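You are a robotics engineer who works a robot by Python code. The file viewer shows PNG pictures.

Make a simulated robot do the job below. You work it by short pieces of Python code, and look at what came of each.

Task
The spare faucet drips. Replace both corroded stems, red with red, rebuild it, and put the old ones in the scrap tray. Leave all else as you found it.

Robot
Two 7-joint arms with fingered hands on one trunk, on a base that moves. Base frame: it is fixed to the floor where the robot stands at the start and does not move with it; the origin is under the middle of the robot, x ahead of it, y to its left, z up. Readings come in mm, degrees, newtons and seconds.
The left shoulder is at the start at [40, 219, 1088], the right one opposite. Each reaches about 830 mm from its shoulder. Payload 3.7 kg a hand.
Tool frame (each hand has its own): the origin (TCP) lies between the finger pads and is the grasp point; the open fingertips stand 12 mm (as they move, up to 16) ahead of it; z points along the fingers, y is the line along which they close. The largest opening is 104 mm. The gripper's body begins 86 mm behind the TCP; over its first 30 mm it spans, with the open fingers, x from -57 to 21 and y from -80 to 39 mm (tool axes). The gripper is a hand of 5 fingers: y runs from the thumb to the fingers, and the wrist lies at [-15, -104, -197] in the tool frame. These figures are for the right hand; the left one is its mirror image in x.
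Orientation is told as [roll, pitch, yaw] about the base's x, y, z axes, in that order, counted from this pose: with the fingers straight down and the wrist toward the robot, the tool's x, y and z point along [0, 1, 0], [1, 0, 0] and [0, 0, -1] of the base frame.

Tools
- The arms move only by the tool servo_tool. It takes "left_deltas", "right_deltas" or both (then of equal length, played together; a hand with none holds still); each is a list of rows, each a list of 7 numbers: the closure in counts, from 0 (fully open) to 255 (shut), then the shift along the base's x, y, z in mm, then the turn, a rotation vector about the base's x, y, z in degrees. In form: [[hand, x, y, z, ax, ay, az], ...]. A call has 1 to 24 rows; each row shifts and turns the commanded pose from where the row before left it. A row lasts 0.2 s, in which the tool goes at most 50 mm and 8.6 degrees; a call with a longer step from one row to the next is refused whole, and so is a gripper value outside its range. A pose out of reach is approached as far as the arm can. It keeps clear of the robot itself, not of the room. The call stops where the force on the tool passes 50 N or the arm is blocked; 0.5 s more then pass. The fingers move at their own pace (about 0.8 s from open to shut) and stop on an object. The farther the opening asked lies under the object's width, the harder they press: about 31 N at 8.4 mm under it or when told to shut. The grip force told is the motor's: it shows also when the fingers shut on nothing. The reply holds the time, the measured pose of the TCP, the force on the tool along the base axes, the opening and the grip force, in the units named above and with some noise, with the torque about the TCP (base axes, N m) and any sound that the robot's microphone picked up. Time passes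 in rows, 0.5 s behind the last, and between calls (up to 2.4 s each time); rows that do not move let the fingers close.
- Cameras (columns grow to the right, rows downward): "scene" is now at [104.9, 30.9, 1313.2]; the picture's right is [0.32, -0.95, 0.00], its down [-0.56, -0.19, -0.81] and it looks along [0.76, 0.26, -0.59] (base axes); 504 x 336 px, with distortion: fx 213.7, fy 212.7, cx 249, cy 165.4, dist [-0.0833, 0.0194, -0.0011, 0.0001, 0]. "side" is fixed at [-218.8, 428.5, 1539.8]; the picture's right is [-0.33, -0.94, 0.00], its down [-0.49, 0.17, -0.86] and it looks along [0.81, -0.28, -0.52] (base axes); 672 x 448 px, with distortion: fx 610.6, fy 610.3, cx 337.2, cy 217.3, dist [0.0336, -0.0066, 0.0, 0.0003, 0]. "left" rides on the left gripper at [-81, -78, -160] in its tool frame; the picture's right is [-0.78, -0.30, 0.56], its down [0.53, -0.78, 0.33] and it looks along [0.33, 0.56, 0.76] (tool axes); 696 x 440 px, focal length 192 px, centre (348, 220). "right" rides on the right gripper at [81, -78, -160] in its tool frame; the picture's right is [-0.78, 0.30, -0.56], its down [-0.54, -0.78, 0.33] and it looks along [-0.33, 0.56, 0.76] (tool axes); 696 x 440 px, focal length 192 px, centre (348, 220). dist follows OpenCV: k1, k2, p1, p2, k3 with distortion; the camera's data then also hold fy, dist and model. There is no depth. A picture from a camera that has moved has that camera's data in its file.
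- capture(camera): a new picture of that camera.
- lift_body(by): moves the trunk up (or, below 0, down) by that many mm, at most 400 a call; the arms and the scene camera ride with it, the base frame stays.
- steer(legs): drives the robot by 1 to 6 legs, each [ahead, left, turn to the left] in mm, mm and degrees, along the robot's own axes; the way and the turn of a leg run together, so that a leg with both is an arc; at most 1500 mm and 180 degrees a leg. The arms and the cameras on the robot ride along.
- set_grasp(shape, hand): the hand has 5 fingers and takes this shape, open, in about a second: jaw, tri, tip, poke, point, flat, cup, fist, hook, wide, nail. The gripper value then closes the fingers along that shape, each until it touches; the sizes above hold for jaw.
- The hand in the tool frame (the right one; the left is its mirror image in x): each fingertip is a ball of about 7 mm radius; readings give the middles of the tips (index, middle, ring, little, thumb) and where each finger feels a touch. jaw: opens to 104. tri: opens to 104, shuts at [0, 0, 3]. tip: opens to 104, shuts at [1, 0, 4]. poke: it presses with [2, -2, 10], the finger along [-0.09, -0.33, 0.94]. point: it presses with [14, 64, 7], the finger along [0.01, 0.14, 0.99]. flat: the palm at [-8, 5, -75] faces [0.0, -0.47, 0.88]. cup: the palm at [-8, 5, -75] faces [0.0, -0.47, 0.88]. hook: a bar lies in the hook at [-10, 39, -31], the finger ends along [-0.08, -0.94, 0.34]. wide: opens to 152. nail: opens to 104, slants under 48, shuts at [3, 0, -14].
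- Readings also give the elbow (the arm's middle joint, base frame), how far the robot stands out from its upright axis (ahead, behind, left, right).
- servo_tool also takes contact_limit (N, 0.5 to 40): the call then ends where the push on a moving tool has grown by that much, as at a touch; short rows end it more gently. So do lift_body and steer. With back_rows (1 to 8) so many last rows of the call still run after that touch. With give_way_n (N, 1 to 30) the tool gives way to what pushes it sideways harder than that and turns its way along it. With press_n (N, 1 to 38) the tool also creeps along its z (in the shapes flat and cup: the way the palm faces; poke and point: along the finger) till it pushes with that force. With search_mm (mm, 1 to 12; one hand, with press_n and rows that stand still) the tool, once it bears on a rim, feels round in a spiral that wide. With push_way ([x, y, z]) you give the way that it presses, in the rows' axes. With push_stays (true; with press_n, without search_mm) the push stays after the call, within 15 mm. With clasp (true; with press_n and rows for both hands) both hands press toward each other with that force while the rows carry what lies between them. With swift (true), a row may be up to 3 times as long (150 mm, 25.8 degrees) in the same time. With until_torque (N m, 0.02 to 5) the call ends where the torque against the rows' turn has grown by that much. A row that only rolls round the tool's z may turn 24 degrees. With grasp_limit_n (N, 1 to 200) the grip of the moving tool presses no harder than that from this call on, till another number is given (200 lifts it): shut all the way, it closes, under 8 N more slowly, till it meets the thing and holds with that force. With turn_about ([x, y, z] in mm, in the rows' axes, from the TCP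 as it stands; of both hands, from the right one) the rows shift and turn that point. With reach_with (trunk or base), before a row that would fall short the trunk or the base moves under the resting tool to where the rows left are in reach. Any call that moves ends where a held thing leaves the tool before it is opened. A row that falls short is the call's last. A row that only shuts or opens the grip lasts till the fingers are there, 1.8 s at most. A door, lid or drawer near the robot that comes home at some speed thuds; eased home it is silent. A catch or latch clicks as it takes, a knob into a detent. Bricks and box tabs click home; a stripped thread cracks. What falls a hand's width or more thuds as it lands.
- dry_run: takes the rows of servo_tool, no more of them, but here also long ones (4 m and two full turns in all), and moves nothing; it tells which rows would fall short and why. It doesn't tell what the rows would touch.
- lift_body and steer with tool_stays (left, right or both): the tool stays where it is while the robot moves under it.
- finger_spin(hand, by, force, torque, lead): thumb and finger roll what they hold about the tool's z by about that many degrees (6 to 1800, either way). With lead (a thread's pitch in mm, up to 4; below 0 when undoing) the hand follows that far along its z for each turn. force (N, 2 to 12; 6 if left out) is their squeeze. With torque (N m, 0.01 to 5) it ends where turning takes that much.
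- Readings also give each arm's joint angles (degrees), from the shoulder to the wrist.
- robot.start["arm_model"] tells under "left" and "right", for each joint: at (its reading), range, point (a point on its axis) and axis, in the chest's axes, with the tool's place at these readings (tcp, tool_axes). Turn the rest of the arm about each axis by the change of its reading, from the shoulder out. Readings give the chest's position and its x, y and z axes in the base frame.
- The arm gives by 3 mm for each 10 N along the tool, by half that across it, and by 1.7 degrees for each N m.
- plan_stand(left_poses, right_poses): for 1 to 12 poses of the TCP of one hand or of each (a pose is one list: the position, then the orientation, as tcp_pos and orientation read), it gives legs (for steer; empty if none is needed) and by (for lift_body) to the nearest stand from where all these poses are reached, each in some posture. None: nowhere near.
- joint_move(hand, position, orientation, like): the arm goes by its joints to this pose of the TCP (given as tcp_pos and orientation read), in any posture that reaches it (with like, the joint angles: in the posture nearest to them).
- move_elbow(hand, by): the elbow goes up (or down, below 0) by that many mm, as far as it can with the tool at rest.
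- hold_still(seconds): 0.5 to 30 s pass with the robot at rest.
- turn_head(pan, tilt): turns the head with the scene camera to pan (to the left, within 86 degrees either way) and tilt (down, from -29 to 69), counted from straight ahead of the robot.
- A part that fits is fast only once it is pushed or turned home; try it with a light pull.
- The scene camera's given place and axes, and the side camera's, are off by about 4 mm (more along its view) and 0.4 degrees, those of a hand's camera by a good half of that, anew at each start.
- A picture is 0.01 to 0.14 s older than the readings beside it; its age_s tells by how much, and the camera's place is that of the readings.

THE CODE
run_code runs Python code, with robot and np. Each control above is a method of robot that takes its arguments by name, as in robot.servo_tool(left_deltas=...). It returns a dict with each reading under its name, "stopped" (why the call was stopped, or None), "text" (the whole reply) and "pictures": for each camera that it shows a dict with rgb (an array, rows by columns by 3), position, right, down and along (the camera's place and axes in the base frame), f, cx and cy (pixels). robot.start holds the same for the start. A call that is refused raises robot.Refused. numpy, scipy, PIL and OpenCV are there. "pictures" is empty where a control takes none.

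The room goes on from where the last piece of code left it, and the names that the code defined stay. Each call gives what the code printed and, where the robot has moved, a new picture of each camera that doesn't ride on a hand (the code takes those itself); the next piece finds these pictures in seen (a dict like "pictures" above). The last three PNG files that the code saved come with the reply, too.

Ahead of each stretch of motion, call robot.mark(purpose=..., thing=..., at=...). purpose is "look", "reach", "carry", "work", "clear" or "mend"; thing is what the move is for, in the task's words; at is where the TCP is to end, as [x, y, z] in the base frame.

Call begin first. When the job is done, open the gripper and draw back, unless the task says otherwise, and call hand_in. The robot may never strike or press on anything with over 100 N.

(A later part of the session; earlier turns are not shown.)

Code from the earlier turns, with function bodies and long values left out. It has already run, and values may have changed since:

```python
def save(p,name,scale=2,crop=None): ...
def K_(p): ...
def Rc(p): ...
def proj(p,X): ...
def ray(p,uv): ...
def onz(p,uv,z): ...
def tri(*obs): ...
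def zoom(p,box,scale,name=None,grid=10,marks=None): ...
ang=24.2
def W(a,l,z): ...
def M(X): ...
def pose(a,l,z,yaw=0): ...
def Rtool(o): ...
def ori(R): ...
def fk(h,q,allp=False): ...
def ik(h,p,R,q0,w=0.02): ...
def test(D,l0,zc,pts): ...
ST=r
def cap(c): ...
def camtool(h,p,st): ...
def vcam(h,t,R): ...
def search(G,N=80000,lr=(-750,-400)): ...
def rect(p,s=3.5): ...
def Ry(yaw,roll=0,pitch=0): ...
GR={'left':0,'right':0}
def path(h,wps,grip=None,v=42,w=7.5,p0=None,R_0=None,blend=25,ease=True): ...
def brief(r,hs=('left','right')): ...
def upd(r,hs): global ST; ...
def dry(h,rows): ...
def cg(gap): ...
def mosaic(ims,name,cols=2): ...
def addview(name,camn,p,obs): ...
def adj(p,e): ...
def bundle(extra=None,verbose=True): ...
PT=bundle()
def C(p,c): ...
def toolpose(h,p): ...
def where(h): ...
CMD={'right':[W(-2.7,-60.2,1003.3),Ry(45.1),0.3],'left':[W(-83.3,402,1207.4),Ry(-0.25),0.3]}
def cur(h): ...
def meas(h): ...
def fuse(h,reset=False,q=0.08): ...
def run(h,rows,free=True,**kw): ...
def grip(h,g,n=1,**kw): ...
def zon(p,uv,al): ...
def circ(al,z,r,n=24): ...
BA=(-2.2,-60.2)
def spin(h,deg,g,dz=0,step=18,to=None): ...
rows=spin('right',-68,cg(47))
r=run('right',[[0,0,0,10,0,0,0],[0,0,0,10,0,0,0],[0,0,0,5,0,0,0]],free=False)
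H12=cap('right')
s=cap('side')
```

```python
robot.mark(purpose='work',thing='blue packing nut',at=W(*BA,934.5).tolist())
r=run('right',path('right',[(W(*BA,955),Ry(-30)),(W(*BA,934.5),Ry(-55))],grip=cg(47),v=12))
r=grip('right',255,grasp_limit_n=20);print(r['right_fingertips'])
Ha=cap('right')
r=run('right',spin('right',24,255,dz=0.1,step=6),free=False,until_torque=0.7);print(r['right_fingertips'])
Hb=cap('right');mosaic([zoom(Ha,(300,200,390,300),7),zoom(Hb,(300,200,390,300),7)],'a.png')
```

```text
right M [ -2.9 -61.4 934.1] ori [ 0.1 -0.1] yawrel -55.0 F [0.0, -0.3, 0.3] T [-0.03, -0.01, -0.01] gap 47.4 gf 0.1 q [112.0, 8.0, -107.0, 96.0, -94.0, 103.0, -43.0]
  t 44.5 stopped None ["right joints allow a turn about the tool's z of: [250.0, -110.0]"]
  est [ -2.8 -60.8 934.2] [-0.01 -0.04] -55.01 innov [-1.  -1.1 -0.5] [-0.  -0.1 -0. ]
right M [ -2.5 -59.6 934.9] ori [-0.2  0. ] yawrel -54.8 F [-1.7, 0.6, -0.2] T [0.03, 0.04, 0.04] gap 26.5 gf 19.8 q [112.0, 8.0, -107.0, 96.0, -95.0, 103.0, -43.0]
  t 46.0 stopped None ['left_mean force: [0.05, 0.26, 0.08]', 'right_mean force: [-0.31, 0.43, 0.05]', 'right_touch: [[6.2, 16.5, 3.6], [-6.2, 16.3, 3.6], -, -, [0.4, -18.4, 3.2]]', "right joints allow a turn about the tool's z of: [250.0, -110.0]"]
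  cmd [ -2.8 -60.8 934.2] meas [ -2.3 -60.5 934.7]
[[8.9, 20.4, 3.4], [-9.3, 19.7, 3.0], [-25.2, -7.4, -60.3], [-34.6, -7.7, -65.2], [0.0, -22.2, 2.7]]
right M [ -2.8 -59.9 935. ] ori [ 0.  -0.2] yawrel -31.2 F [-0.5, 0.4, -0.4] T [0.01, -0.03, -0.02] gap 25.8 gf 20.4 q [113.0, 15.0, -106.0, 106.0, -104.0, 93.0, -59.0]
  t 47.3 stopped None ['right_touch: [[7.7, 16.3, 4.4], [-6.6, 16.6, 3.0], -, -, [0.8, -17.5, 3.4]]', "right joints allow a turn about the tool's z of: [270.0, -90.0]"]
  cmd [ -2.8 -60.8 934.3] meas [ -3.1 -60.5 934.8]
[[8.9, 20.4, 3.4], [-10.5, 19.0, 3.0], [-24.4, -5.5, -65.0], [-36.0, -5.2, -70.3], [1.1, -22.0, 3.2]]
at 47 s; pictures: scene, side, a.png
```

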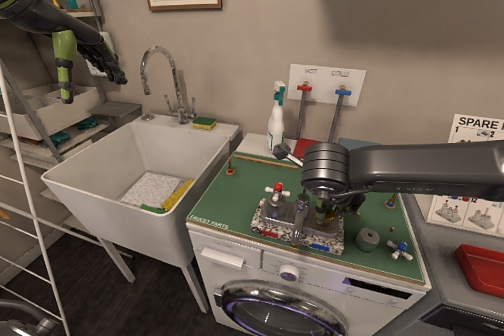

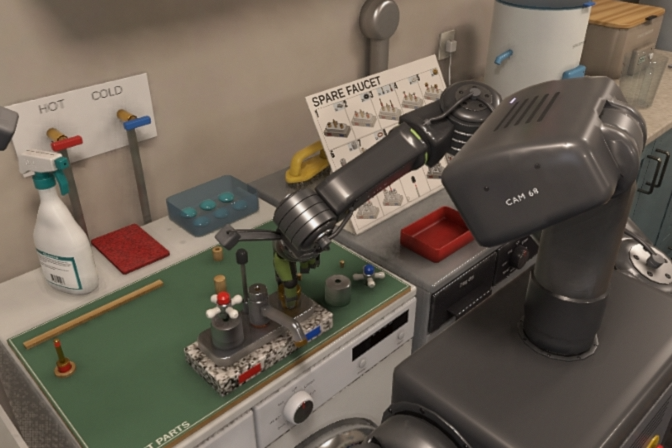

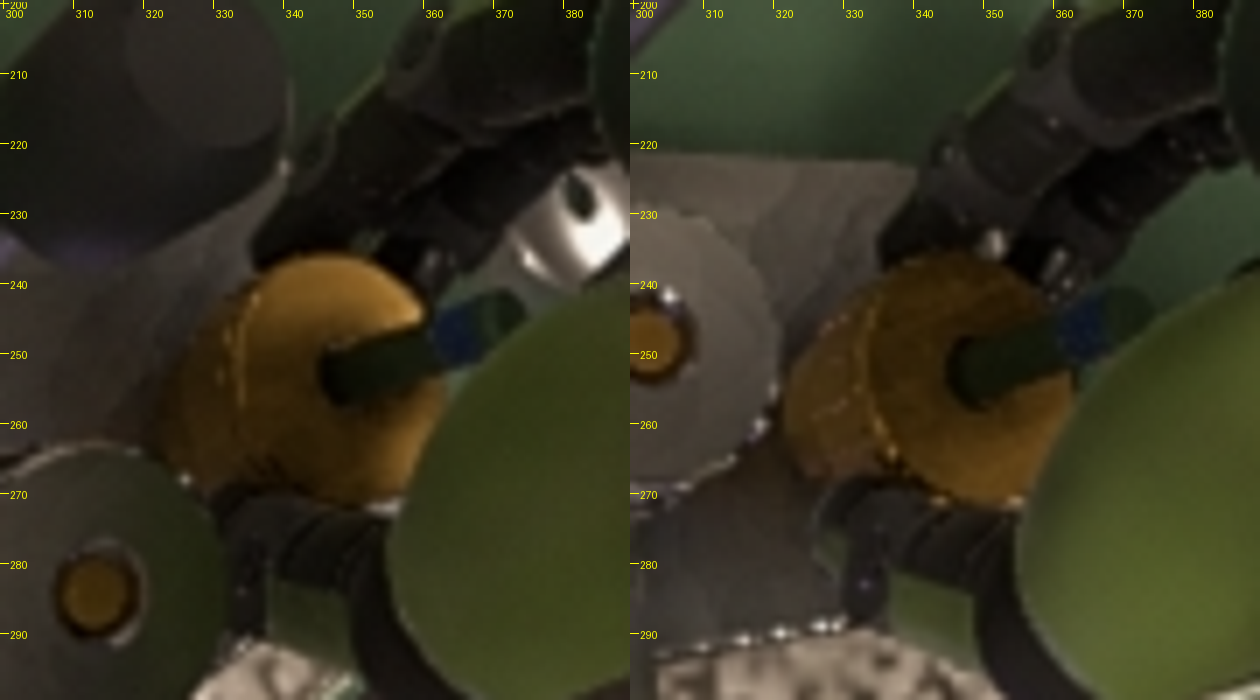

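```python
def still(g,n=2): return [[float(g),0,0,0,0,0,0]]*n
r=run('right',spin('right',74,255,dz=1.5,step=15)+still(255),free=False,until_torque=0.7);print(r['right_fingertips'])
Hb=cap('right');zoom(Hb,(290,170,400,300),8,'a.png')
zoom(cap('side'),(220,200,350,330),9,'b.png')
```

```text
right M [ -3.1 -60.4 934.6] ori [ 0.3 -0.1] yawrel 43.1 F [0.3, 1.0, -1.1] T [-0.01, -0.02, -0.02] gap 25.1 gf 19.8 q [109.0, 37.0, -105.0, 112.0, -98.0, 50.0, -142.0]
  t 49.1 stopped None ['left_mean force: [-0.08, -0.22, -0.07]', 'right_mean force: [-1.43, 0.73, -0.75]', 'right_touch: [[6.4, 16.3, 3.9], [-7.3, 15.9, 3.7], -, -, [1.2, -17.3, 3.4]]', "right joints allow a turn about the tool's z of: [340.0, -10.0]"]
  cmd [ -2.8 -60.8 935.8] meas [ -3.  -60.5 934.6]
[[8.9, 20.4, 3.4], [-9.6, 20.5, 4.5], [-24.7, -4.0, -64.8], [-36.0, -5.2, -70.3], [0.3, -22.4, 3.2]]
at 49 s; pictures: scene, side, a.png, b.png
```

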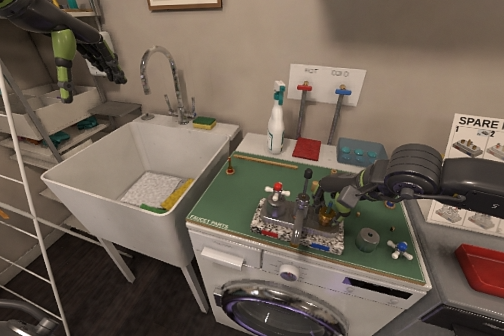

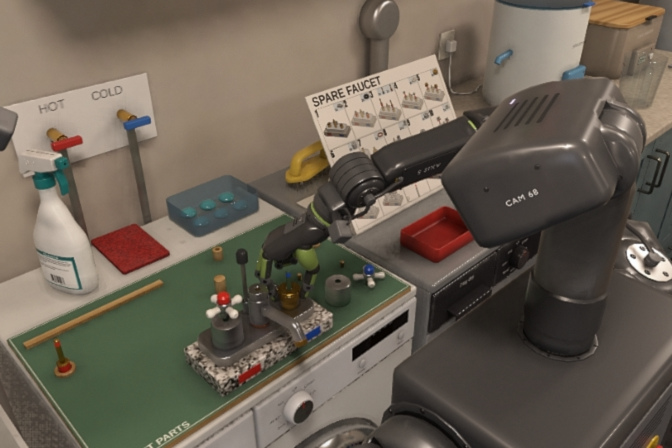

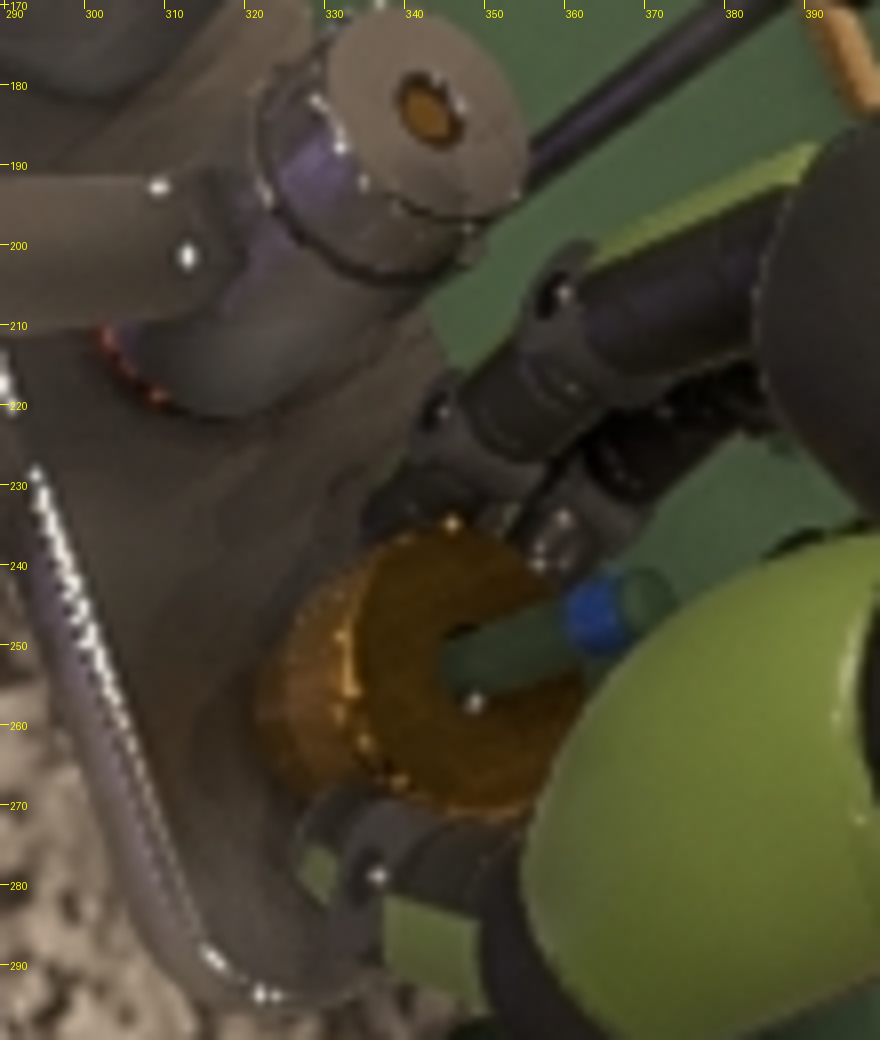

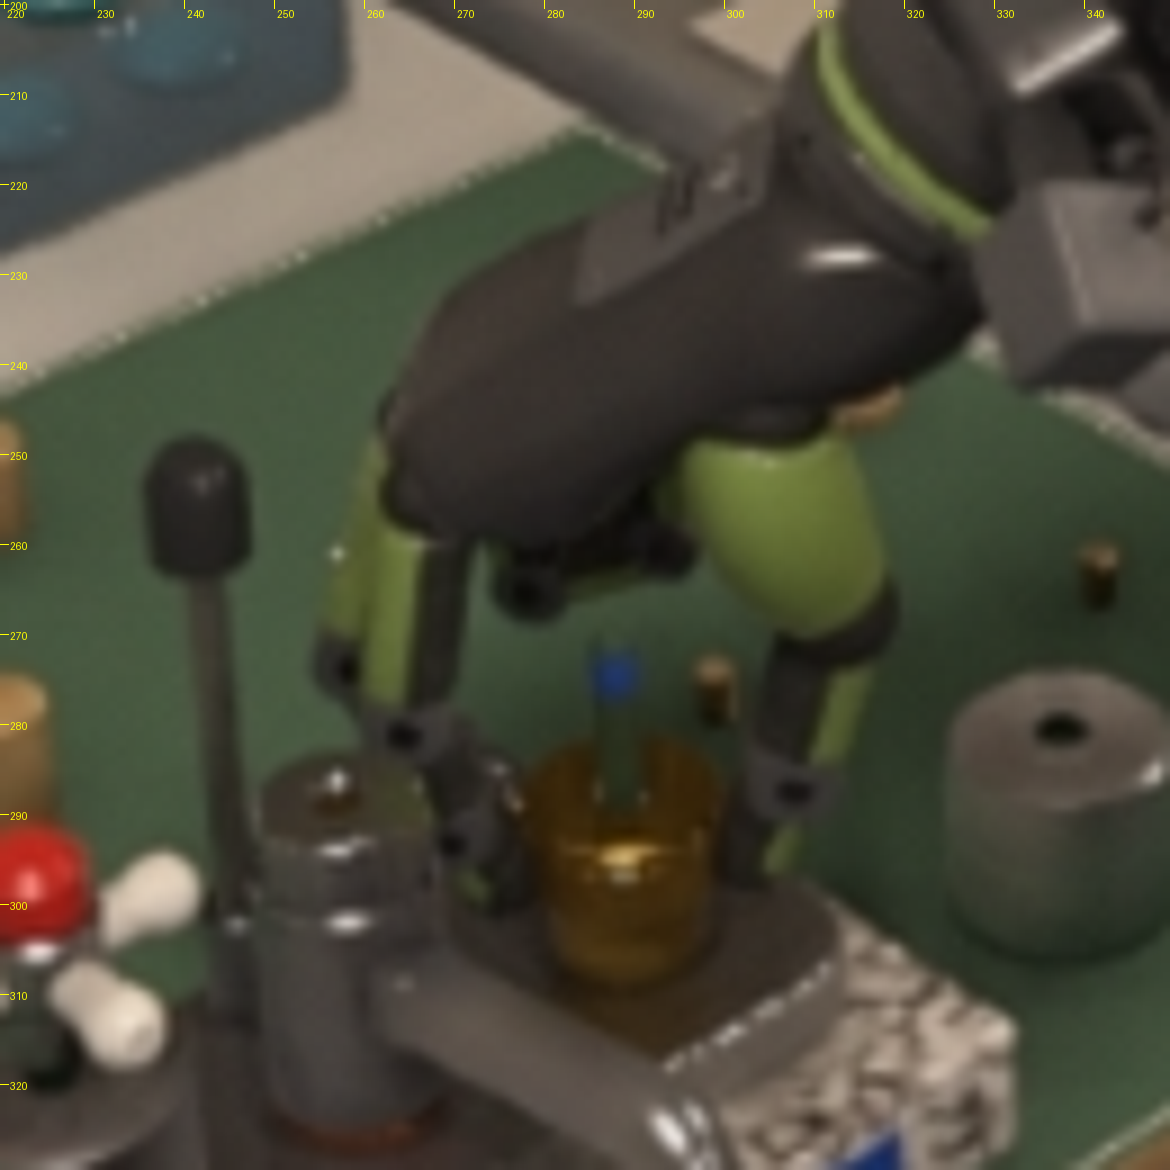

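```python
r=run('right',[[255,0,0,1,0,0,0]]*3+still(255),free=False);print(r['right_fingertips'])
Hb=cap('right');zoom(Hb,(290,170,400,300),8,'a.png')
```

```text
right M [ -2.8 -60.  934.8] ori [0.3 0. ] yawrel 43.1 F [-1.8, 0.6, -6.2] T [0.05, 0.0, -0.01] gap 24.9 gf 20.4 q [109.0, 37.0, -105.0, 112.0, -98.0, 50.0, -142.0]
  t 50.2 stopped None ['left_mean force: [-0.29, -0.23, 0.4]', 'right_mean force: [-1.35, 1.08, -6.24]', 'right_touch: [[5.8, 17.4, 4.0], [-6.8, 15.8, 4.1], -, -, [0.0, -16.9, 2.5]]', "right joints allow a turn about the tool's z of: [340.0, -10.0]"]
  cmd [ -2.8 -60.8 938.8] meas [ -2.6 -60.2 934.4]
[[8.9, 20.4, 3.4], [-8.8, 20.9, 4.3], [-24.7, -4.0, -64.8], [-36.0, -5.2, -70.3], [-1.0, -21.7, 2.7]]
at 50 s; pictures: scene, side, a.png
```

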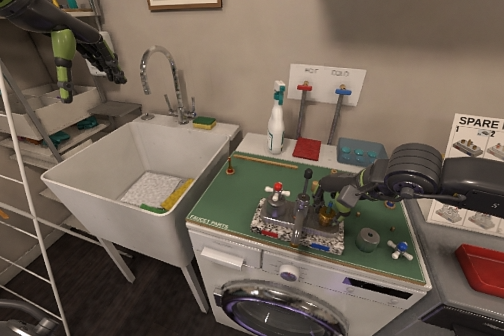

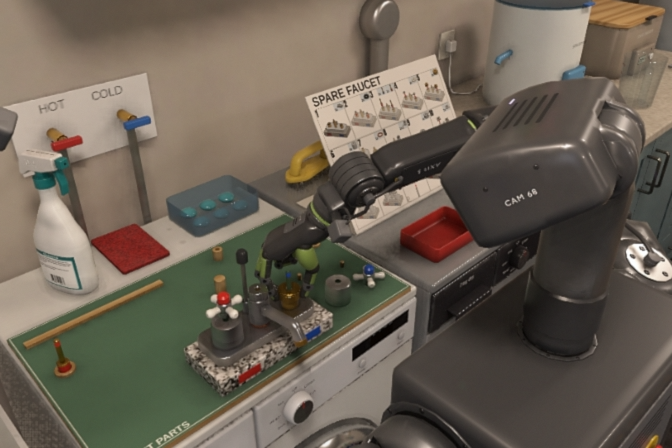

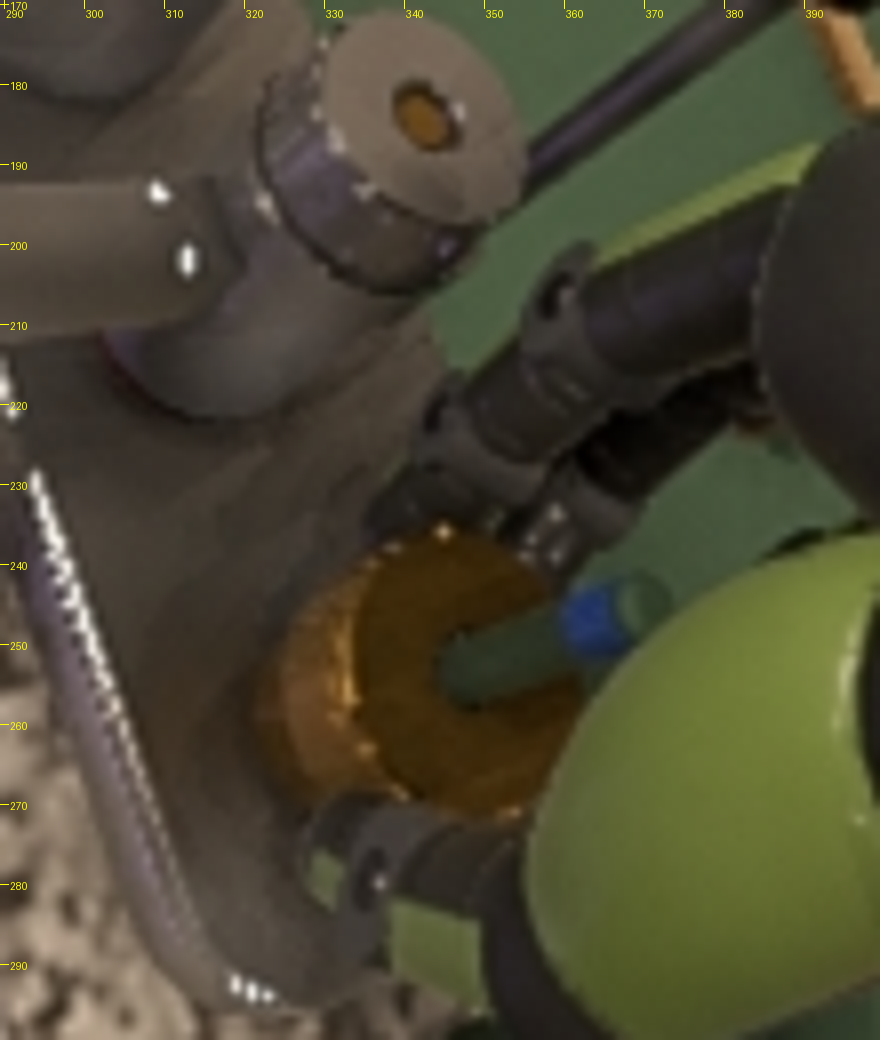

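```python
def yawof(h): return (ori(CMD[h][1])[2]-ang+180)%360-180
def undo_stroke(h,ax,z,y0,y1,pull=3.0):
    t,R=cur(h);g=cg(41)
    d=W(*ax,z)-t
    rows=[[g,0,0,d[2],0,0,0]] if GR[h]>200 else []
    if rows: d[2]=0
    rows+=spin(h,y0-yawof(h),g,to=d,step=22)+[[255,0,0,0,0,0,0]]*2+spin(h,y1-y0,255,dz=pull,step=20)+still(255)
    r=run(h,rows,free=False)
    return r[h+'_mean force'][2]
z=935.0;NB=98
for k in range(4):
    fz=undo_stroke('right',(-2.7,-60.4),z,-57,43,3.3);NB+=100;z+=0.5
    print('   ->',NB,fz)
    if fz>-1.5 or ST['stopped']: break
Hb=cap('right');zoom(Hb,(290,170,400,300),8,'a.png')
zoom(cap('side'),(220,200,350,330),9,'b.png')
```

```text
right M [ -2.8 -60.9 935.8] ori [-0.1  0. ] yawrel 43.1 F [1.5, -0.8, -6.4] T [0.01, -0.02, -0.01] gap 25.0 gf 20.2 q [109.0, 37.0, -105.0, 112.0, -99.0, 50.0, -142.0]
  t 54.8 stopped None ['left_mean force: [0.26, -0.1, -0.13]', 'right_mean force: [0.06, -0.34, -6.24]', 'right_touch: [[9.1, 15.7, 4.4], [-6.8, 15.8, 4.6], -, -, [2.4, -18.4, 2.4]]', "right joints allow a turn about the tool's z of: [340.0, -10.0]"]
  cmd [ -2.7 -60.4 938.3] meas [ -2.  -61.1 936.1]
   -> 198 -6.24
right M [ -3.1 -60.3 937.3] ori [0.1 0. ] yawrel 43.0 F [-1.5, -0.4, -5.2] T [0.03, 0.0, 0.02] gap 25.1 gf 20.5 q [109.0, 37.0, -104.0, 112.0, -99.0, 51.0, -142.0]
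  t 59.2 stopped None ['left_mean force: [0.52, 0.08, -0.12]', 'right_mean force: [-1.49, 0.91, -3.66]', 'right_touch: [[6.5, 15.6, 4.1], [-7.7, 16.3, 4.4], -, -, [-0.2, -17.7, 2.8]]', "right joints allow a turn about the tool's z of: [340.0, -10.0]"]
  cmd [ -2.7 -60.4 938.8] meas [ -3.3 -60.3 937.1]
   -> 298 -3.66
right M [ -2.4 -60.5 935.6] ori [ 0.  -0.1] yawrel 42.9 F [0.3, -2.4, -2.9] T [-0.02, 0.02, -0.05] gap 24.3 gf 19.3 q [109.0, 37.0, -104.0, 112.0, -99.0, 51.0, -142.0]
  t 63.4 stopped None ['left_mean force: [-0.1, 0.04, -0.08]', 'right_mean force: [0.25, -1.73, -4.56]', 'right_touch: [[7.3, 16.3, 4.6], [-6.8, 16.3, 4.0], -, -, [-0.3, -17.6, 2.7]]', "right joints allow a turn about the tool's z of: [340.0, -10.0]"]
  cmd [ -2.7 -60.4 939.3] meas [ -2.4 -61.  936.7]
   -> 398 -4.56
right M [ -1.9 -60.8 937.1] ori [0.2 0.2] yawrel 43.1 F [0.2, -1.3, -5.1] T [0.03, 0.0, -0.03] gap 24.5 gf 19.8 q [109.0, 37.0, -104.0, 111.0, -98.0, 51.0, -142.0]
  t 67.9 stopped None ['left_mean force: [0.11, 0.3, 0.16]', 'right_mean force: [0.06, -0.53, -6.03]', 'right_touch: [[7.0, 16.9, 4.1], [-6.4, 15.2, 4.9], -, -, [2.0, -17.6, 3.3]]', "right joints allow a turn about the tool's z of: [340.0, -10.0]"]
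  cmd [ -2.7 -60.4 939.8] meas [ -1.8 -60.  937. ]
   -> 498 -6.03
at 68 s; pictures: scene, side, a.png, b.png
```

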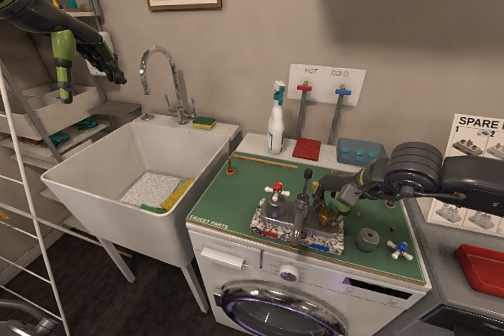

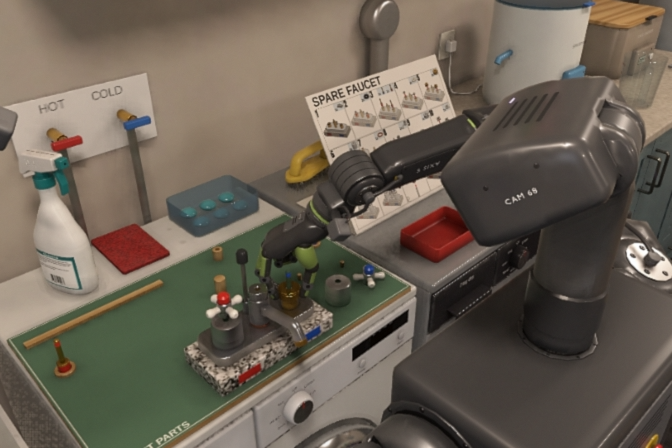

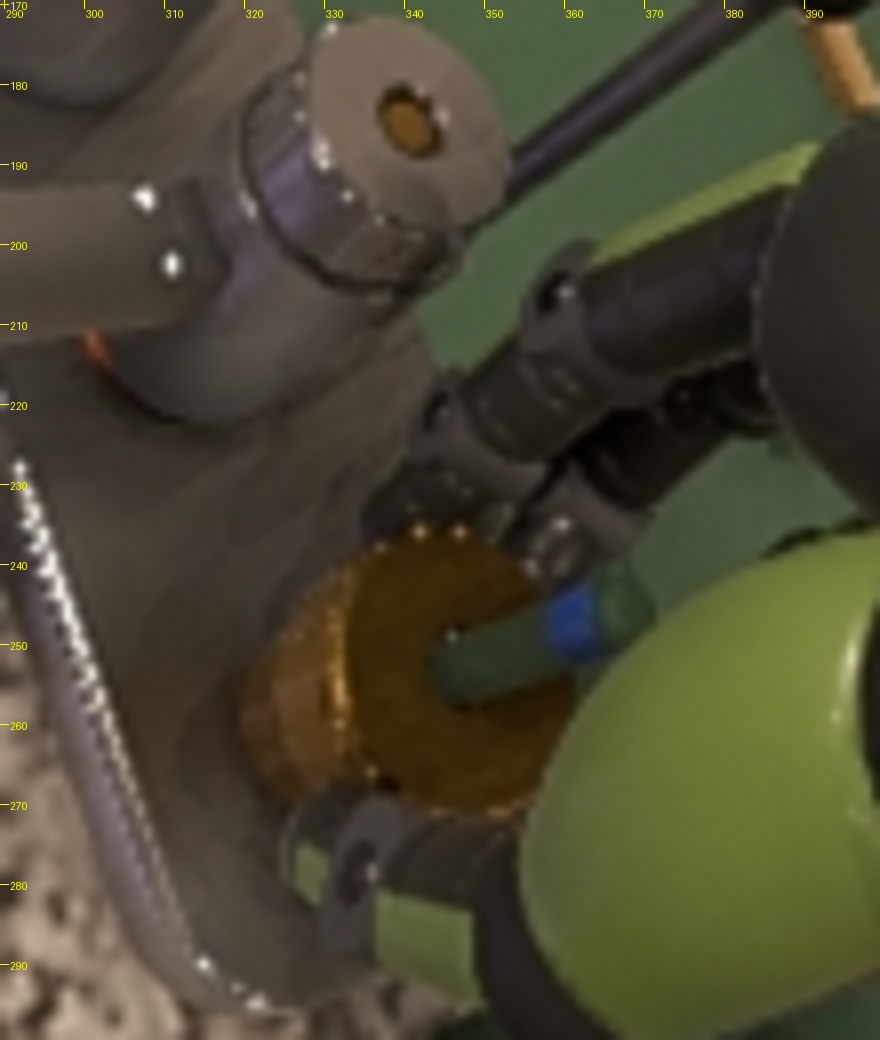

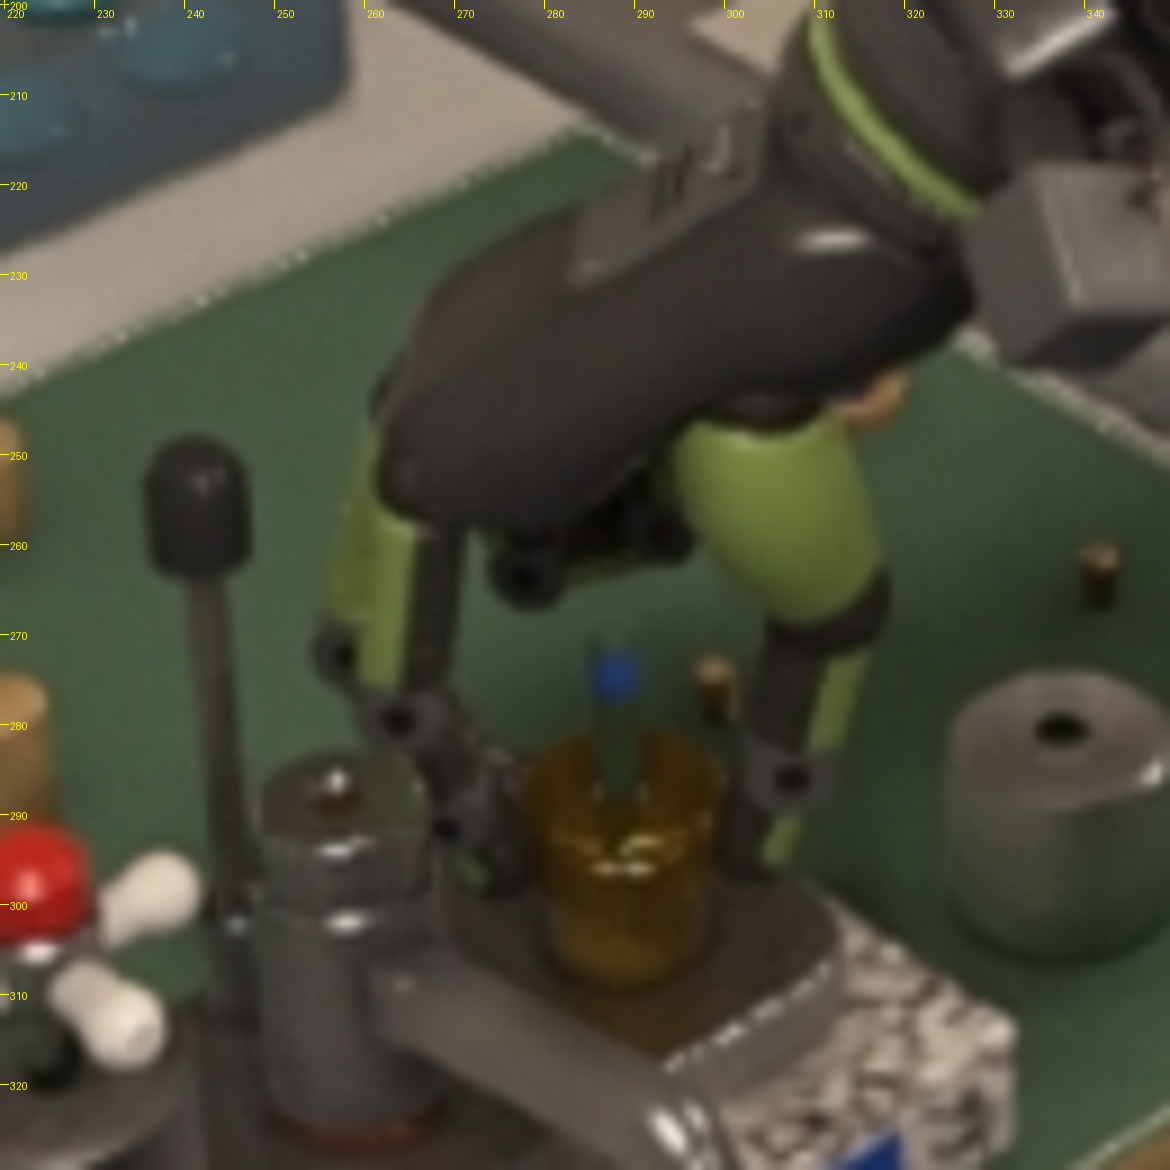

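```python
z=936.3
for k in range(4):
    fz=undo_stroke('right',(-2.7,-60.4),z,-60,45,3.0);NB+=105;z+=0.3
    print('   ->',NB,fz)
    if fz>-1.5 or ST['stopped']: break
Hb=cap('right');zoom(Hb,(290,170,400,300),8,'a.png')
zoom(cap('side'),(220,200,350,330),9,'b.png')
```

```text
right M [ -2.  -60.8 937.6] ori [0.1 0.1] yawrel 44.8 F [1.8, -2.4, -1.0] T [0.02, -0.04, 0.0] gap 27.1 gf 20.2 q [110.0, 37.0, -106.0, 111.0, -96.0, 49.0, -145.0]
  t 73.0 stopped None ['left_mean force: [0.12, -0.1, 0.24]', 'right_mean force: [1.04, -1.47, -1.17]', 'right_touch: [[8.5, 16.6, 3.8], [-8.3, 16.4, 3.6], -, -, [1.2, -18.1, 2.9]]', "right joints allow a turn about the tool's z of: [340.0, -10.0]"]
  cmd [ -2.7 -60.4 939.3] meas [ -2.1 -60.6 937.7]
   -> 603 -1.17
at 73 s; pictures: scene, side, a.png, b.png
```

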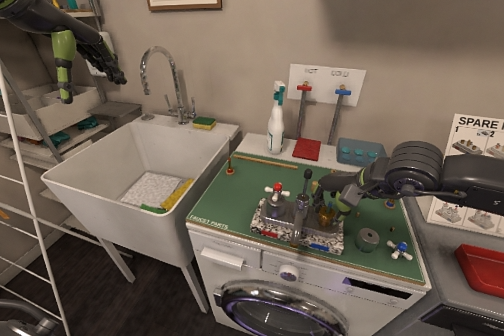

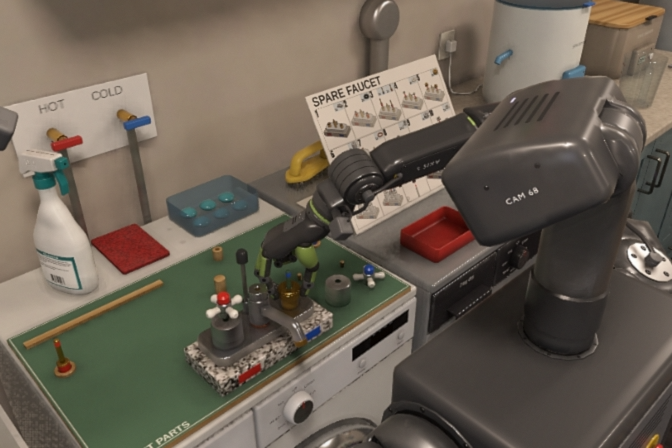

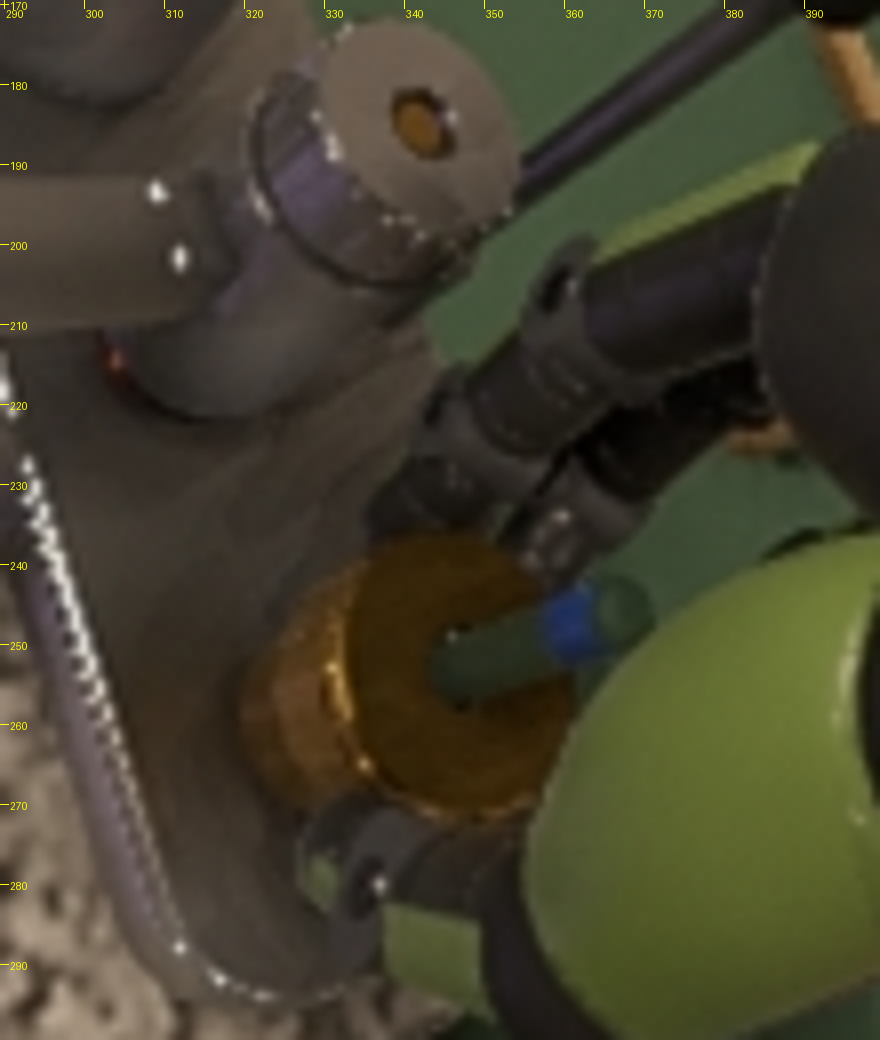

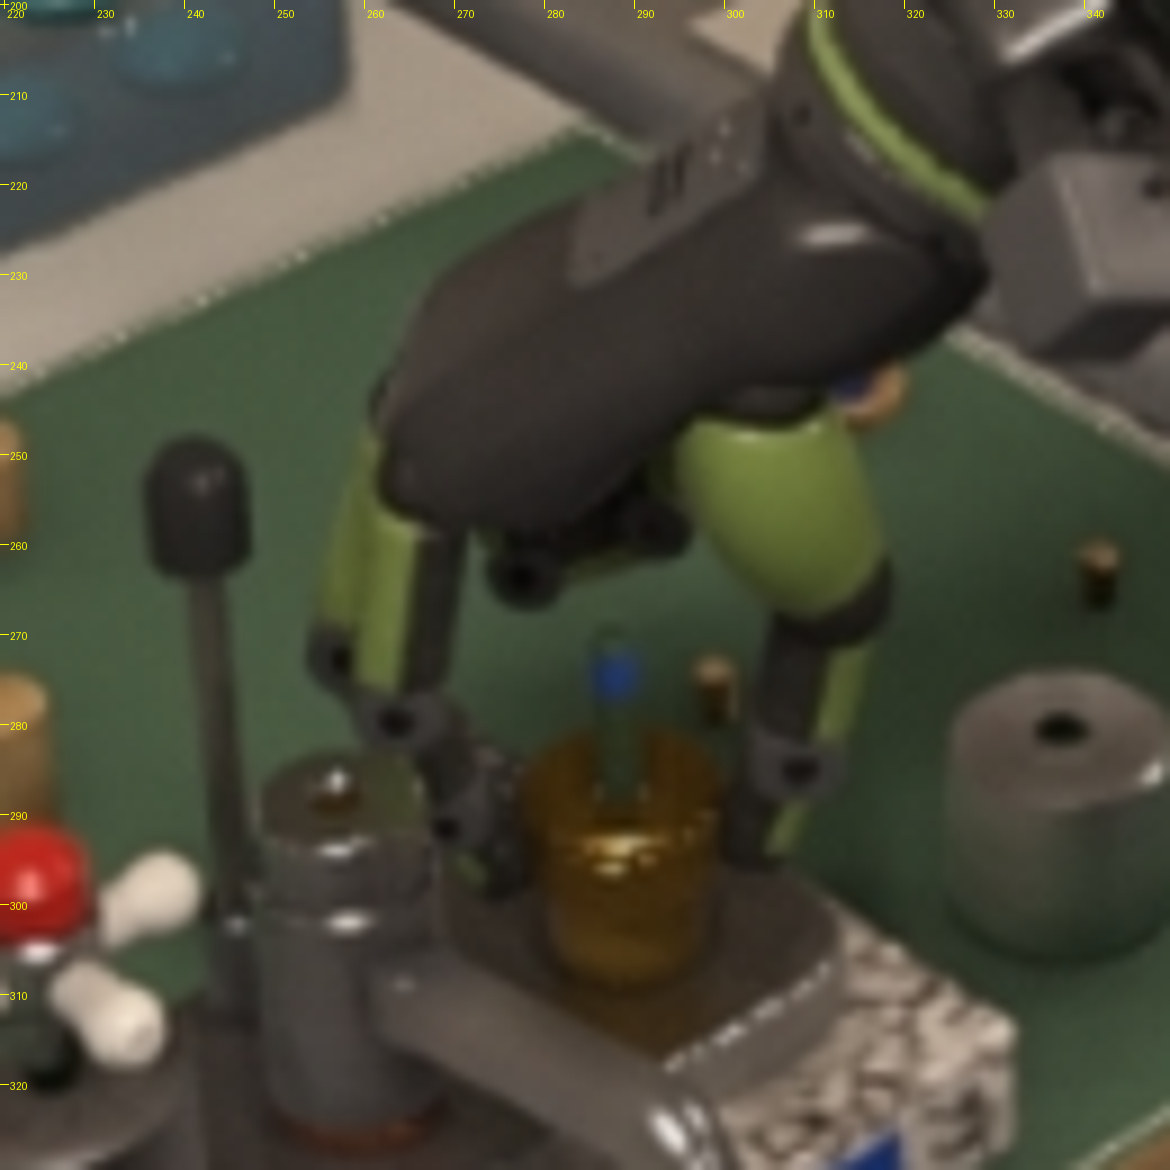

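```python
r=run('right',[[255,0,0,1,0,0,0]]*3+[[255,0,0,2,0,0,0]]*3,free=False,contact_limit=5)
Hb=cap('right');zoom(Hb,(290,170,400,300),8,'a.png')
zoom(cap('side'),(220,200,350,330),9,'b.png')
```

```text
right M [ -2.1 -60.9 937.6] ori [0.1 0. ] yawrel 44.8 F [-0.2, -2.4, -2.5] T [-0.02, -0.02, -0.02] gap 26.1 gf 19.7 q [110.0, 37.0, -106.0, 111.0, -96.0, 49.0, -145.0]
  t 74.3 stopped stopped in row 4 (right hand): the force on the tool changed by as much as was asked; the commanded pose now lies on the row's line, as far along as the tool got ['right_touch: [[7.2, 16.0, 3.9], [-7.7, 16.3, 4.0], -, -, [0.4, -18.1, 3.2]]', "right joints allow a turn about the tool's z of: [340.0, -10.0]", "stopped in row 4 (right hand): the force on the tool changed by as much as was asked; the commanded pose now lies on the row's line, as far along as the tool got"]
  est [ -2.2 -60.6 937.8] [0.09 0.03] 44.83 innov [  0.5  -0.2 -10.6] [-0.   0.1 -0.2]
at 74 s; pictures: scene, side, a.png, b.png
```

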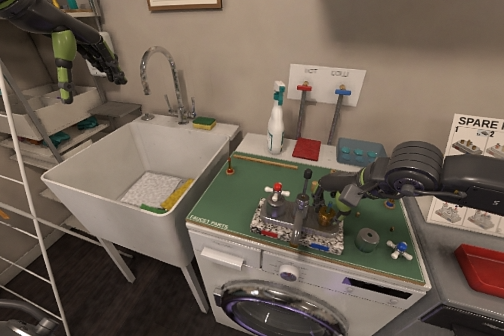

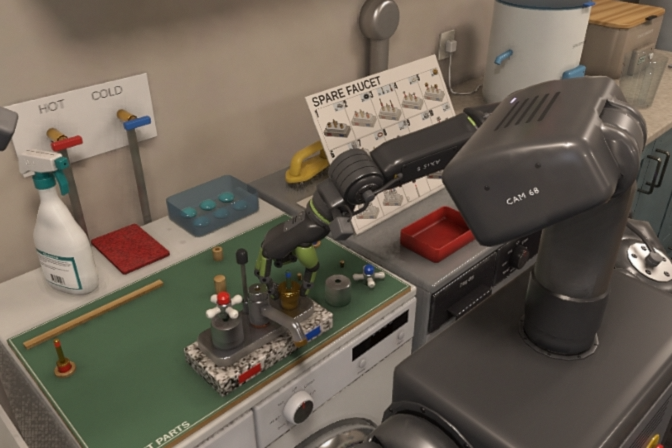

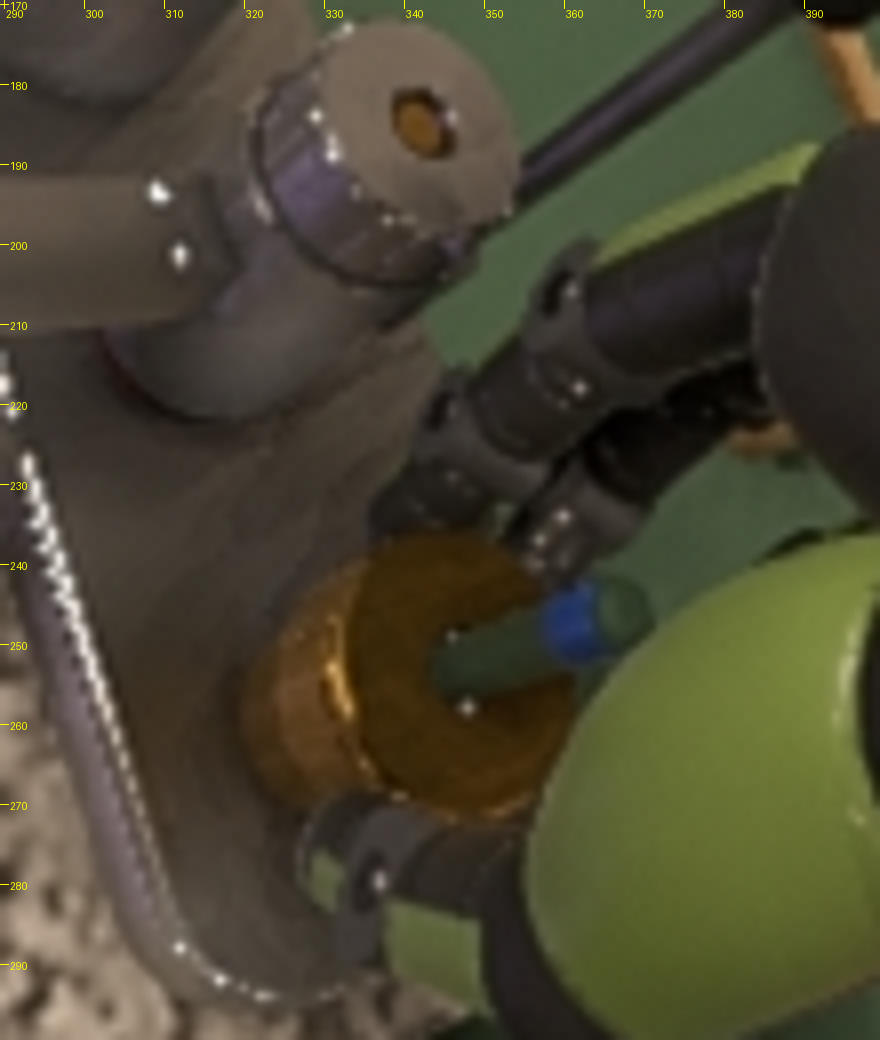

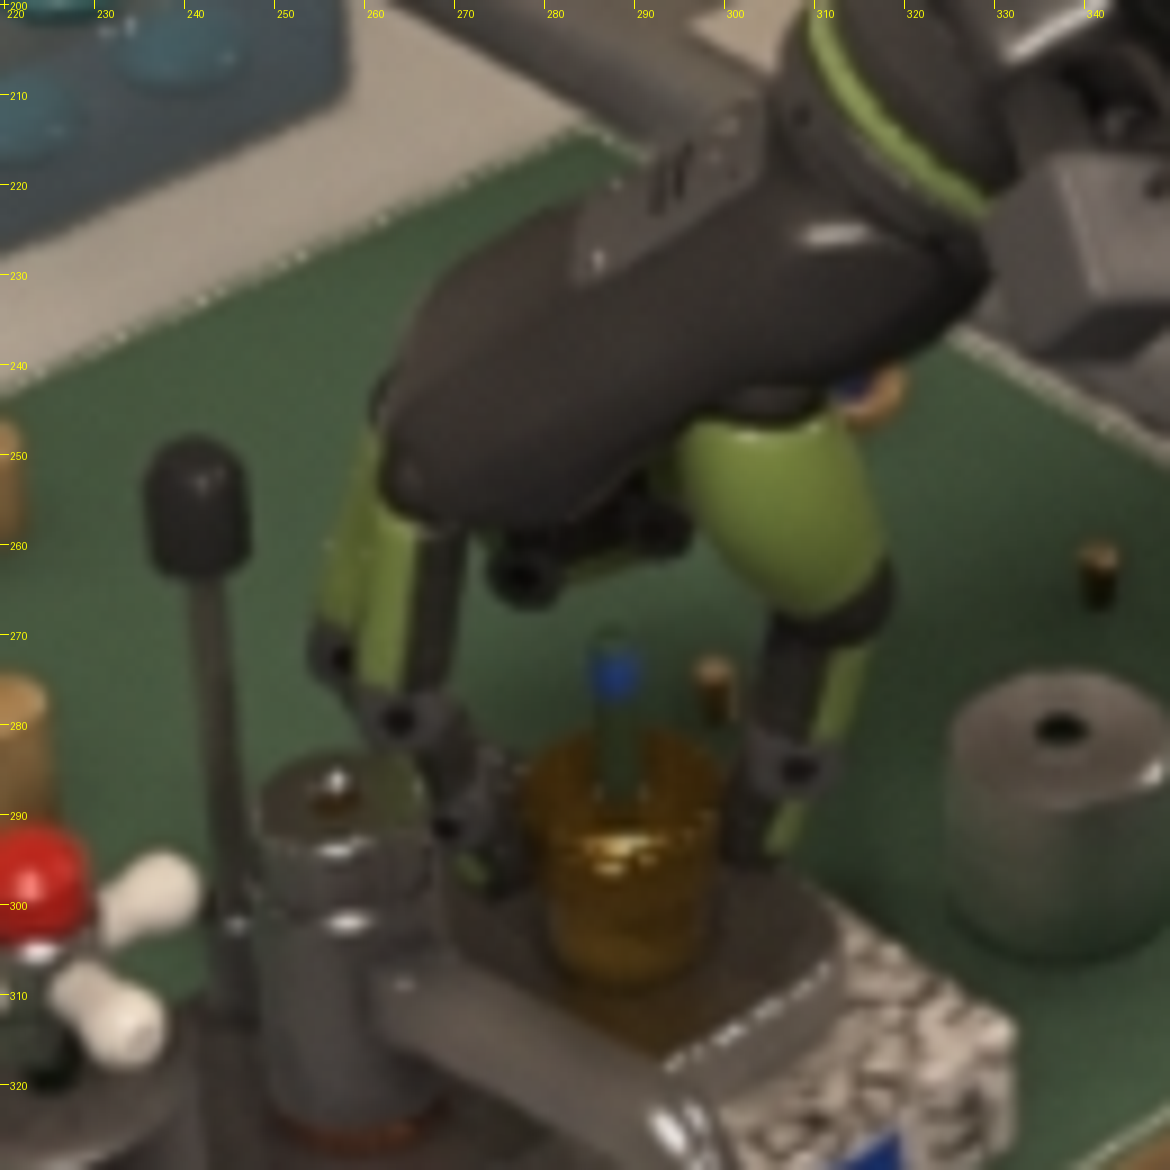

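```python
CMD['right'][0]=W(-2.5,-60.4,939.1);CMD['right'][2]=0.3
z=936.6
for k in range(4):
    fz=undo_stroke('right',(-2.5,-60.4),z,-60,45,4.0);NB+=105;z+=0.3
    print('   ->',NB,fz)
    if fz>-1.1 or ST['stopped']: break
Hb=cap('right');zoom(Hb,(290,170,400,300),8,'a.png')
zoom(cap('side'),(220,200,350,330),9,'b.png')
```

```text
right M [ -2.5 -60.8 937.4] ori [-0.2 -0.1] yawrel 45.1 F [-1.5, -2.8, -5.3] T [0.02, -0.02, -0.06] gap 26.8 gf 20.0 q [109.0, 37.0, -105.0, 111.0, -97.0, 50.0, -146.0]
  t 78.9 stopped None ['left_mean force: [0.23, 0.35, -0.14]', 'right_mean force: [-2.06, -1.51, -4.56]', 'right_touch: [[7.2, 16.2, 4.4], [-6.3, 17.1, 4.3], -, -, [-2.0, -17.1, 3.0]]', "right joints allow a turn about the tool's z of: [340.0, -10.0]"]
  cmd [ -2.5 -60.4 940.6] meas [ -2.4 -60.7 937.7]
   -> 708 -4.56
right M [ -1.4 -61.2 937.7] ori [0.  0.1] yawrel 45.0 F [-0.1, 0.9, -6.4] T [0.02, 0.01, -0.01] gap 25.5 gf 19.7 q [109.0, 37.0, -105.0, 111.0, -97.0, 50.0, -145.0]
  t 83.6 stopped None ['left_mean force: [-0.1, -0.24, 0.07]', 'right_mean force: [-0.6, 1.05, -6.42]', 'right_touch: [[8.6, 16.1, 4.5], [-6.9, 15.1, 4.4], -, -, [0.8, -18.5, 3.1]]', "right joints allow a turn about the tool's z of: [340.0, -10.0]"]
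  cmd [ -2.5 -60.4 940.9] meas [ -1.5 -61.4 937.8]
   -> 813 -6.42
right M [ -3.7 -59.4 937.6] ori [-0.1 -0.3] yawrel 45.3 F [-0.9, 3.1, -4.1] T [0.08, -0.02, -0.06] gap 25.5 gf 20.5 q [109.0, 37.0, -104.0, 112.0, -97.0, 50.0, -146.0]
  t 88.3 stopped None ['left_mean force: [-0.24, 0.0, -0.03]', 'right_mean force: [-1.38, 3.52, -4.03]', 'right_touch: [[7.9, 15.9, 4.4], [-8.5, 16.9, 3.5], -, -, [-0.7, -16.9, 2.9]]', "right joints allow a turn about the tool's z of: [340.0, -10.0]"]
  cmd [ -2.5 -60.4 941.2] meas [ -3.5 -59.9 937.8]
   -> 918 -4.03
right M [ -1.  -60.3 938.5] ori [ 0.  -0.2] yawrel 45.3 F [-0.8, 1.9, -6.5] T [0.0, 0.06, -0.03] gap 24.6 gf 20.0 q [109.0, 37.0, -104.0, 111.0, -97.0, 50.0, -146.0]
  t 93.5 stopped None ['left_mean force: [0.18, -0.1, -0.33]', 'right_mean force: [-0.04, 1.51, -5.51]', 'right_touch: [[7.4, 16.5, 4.0], [-8.3, 14.7, 3.6], -, -, [0.7, -18.2, 3.3]]', "right joints allow a turn about the tool's z of: [340.0, -10.0]"]
  cmd [ -2.5 -60.4 941.5] meas [ -1.2 -60.7 939.1]
   -> 1023 -5.51
at 94 s; pictures: scene, side, a.png, b.png
```

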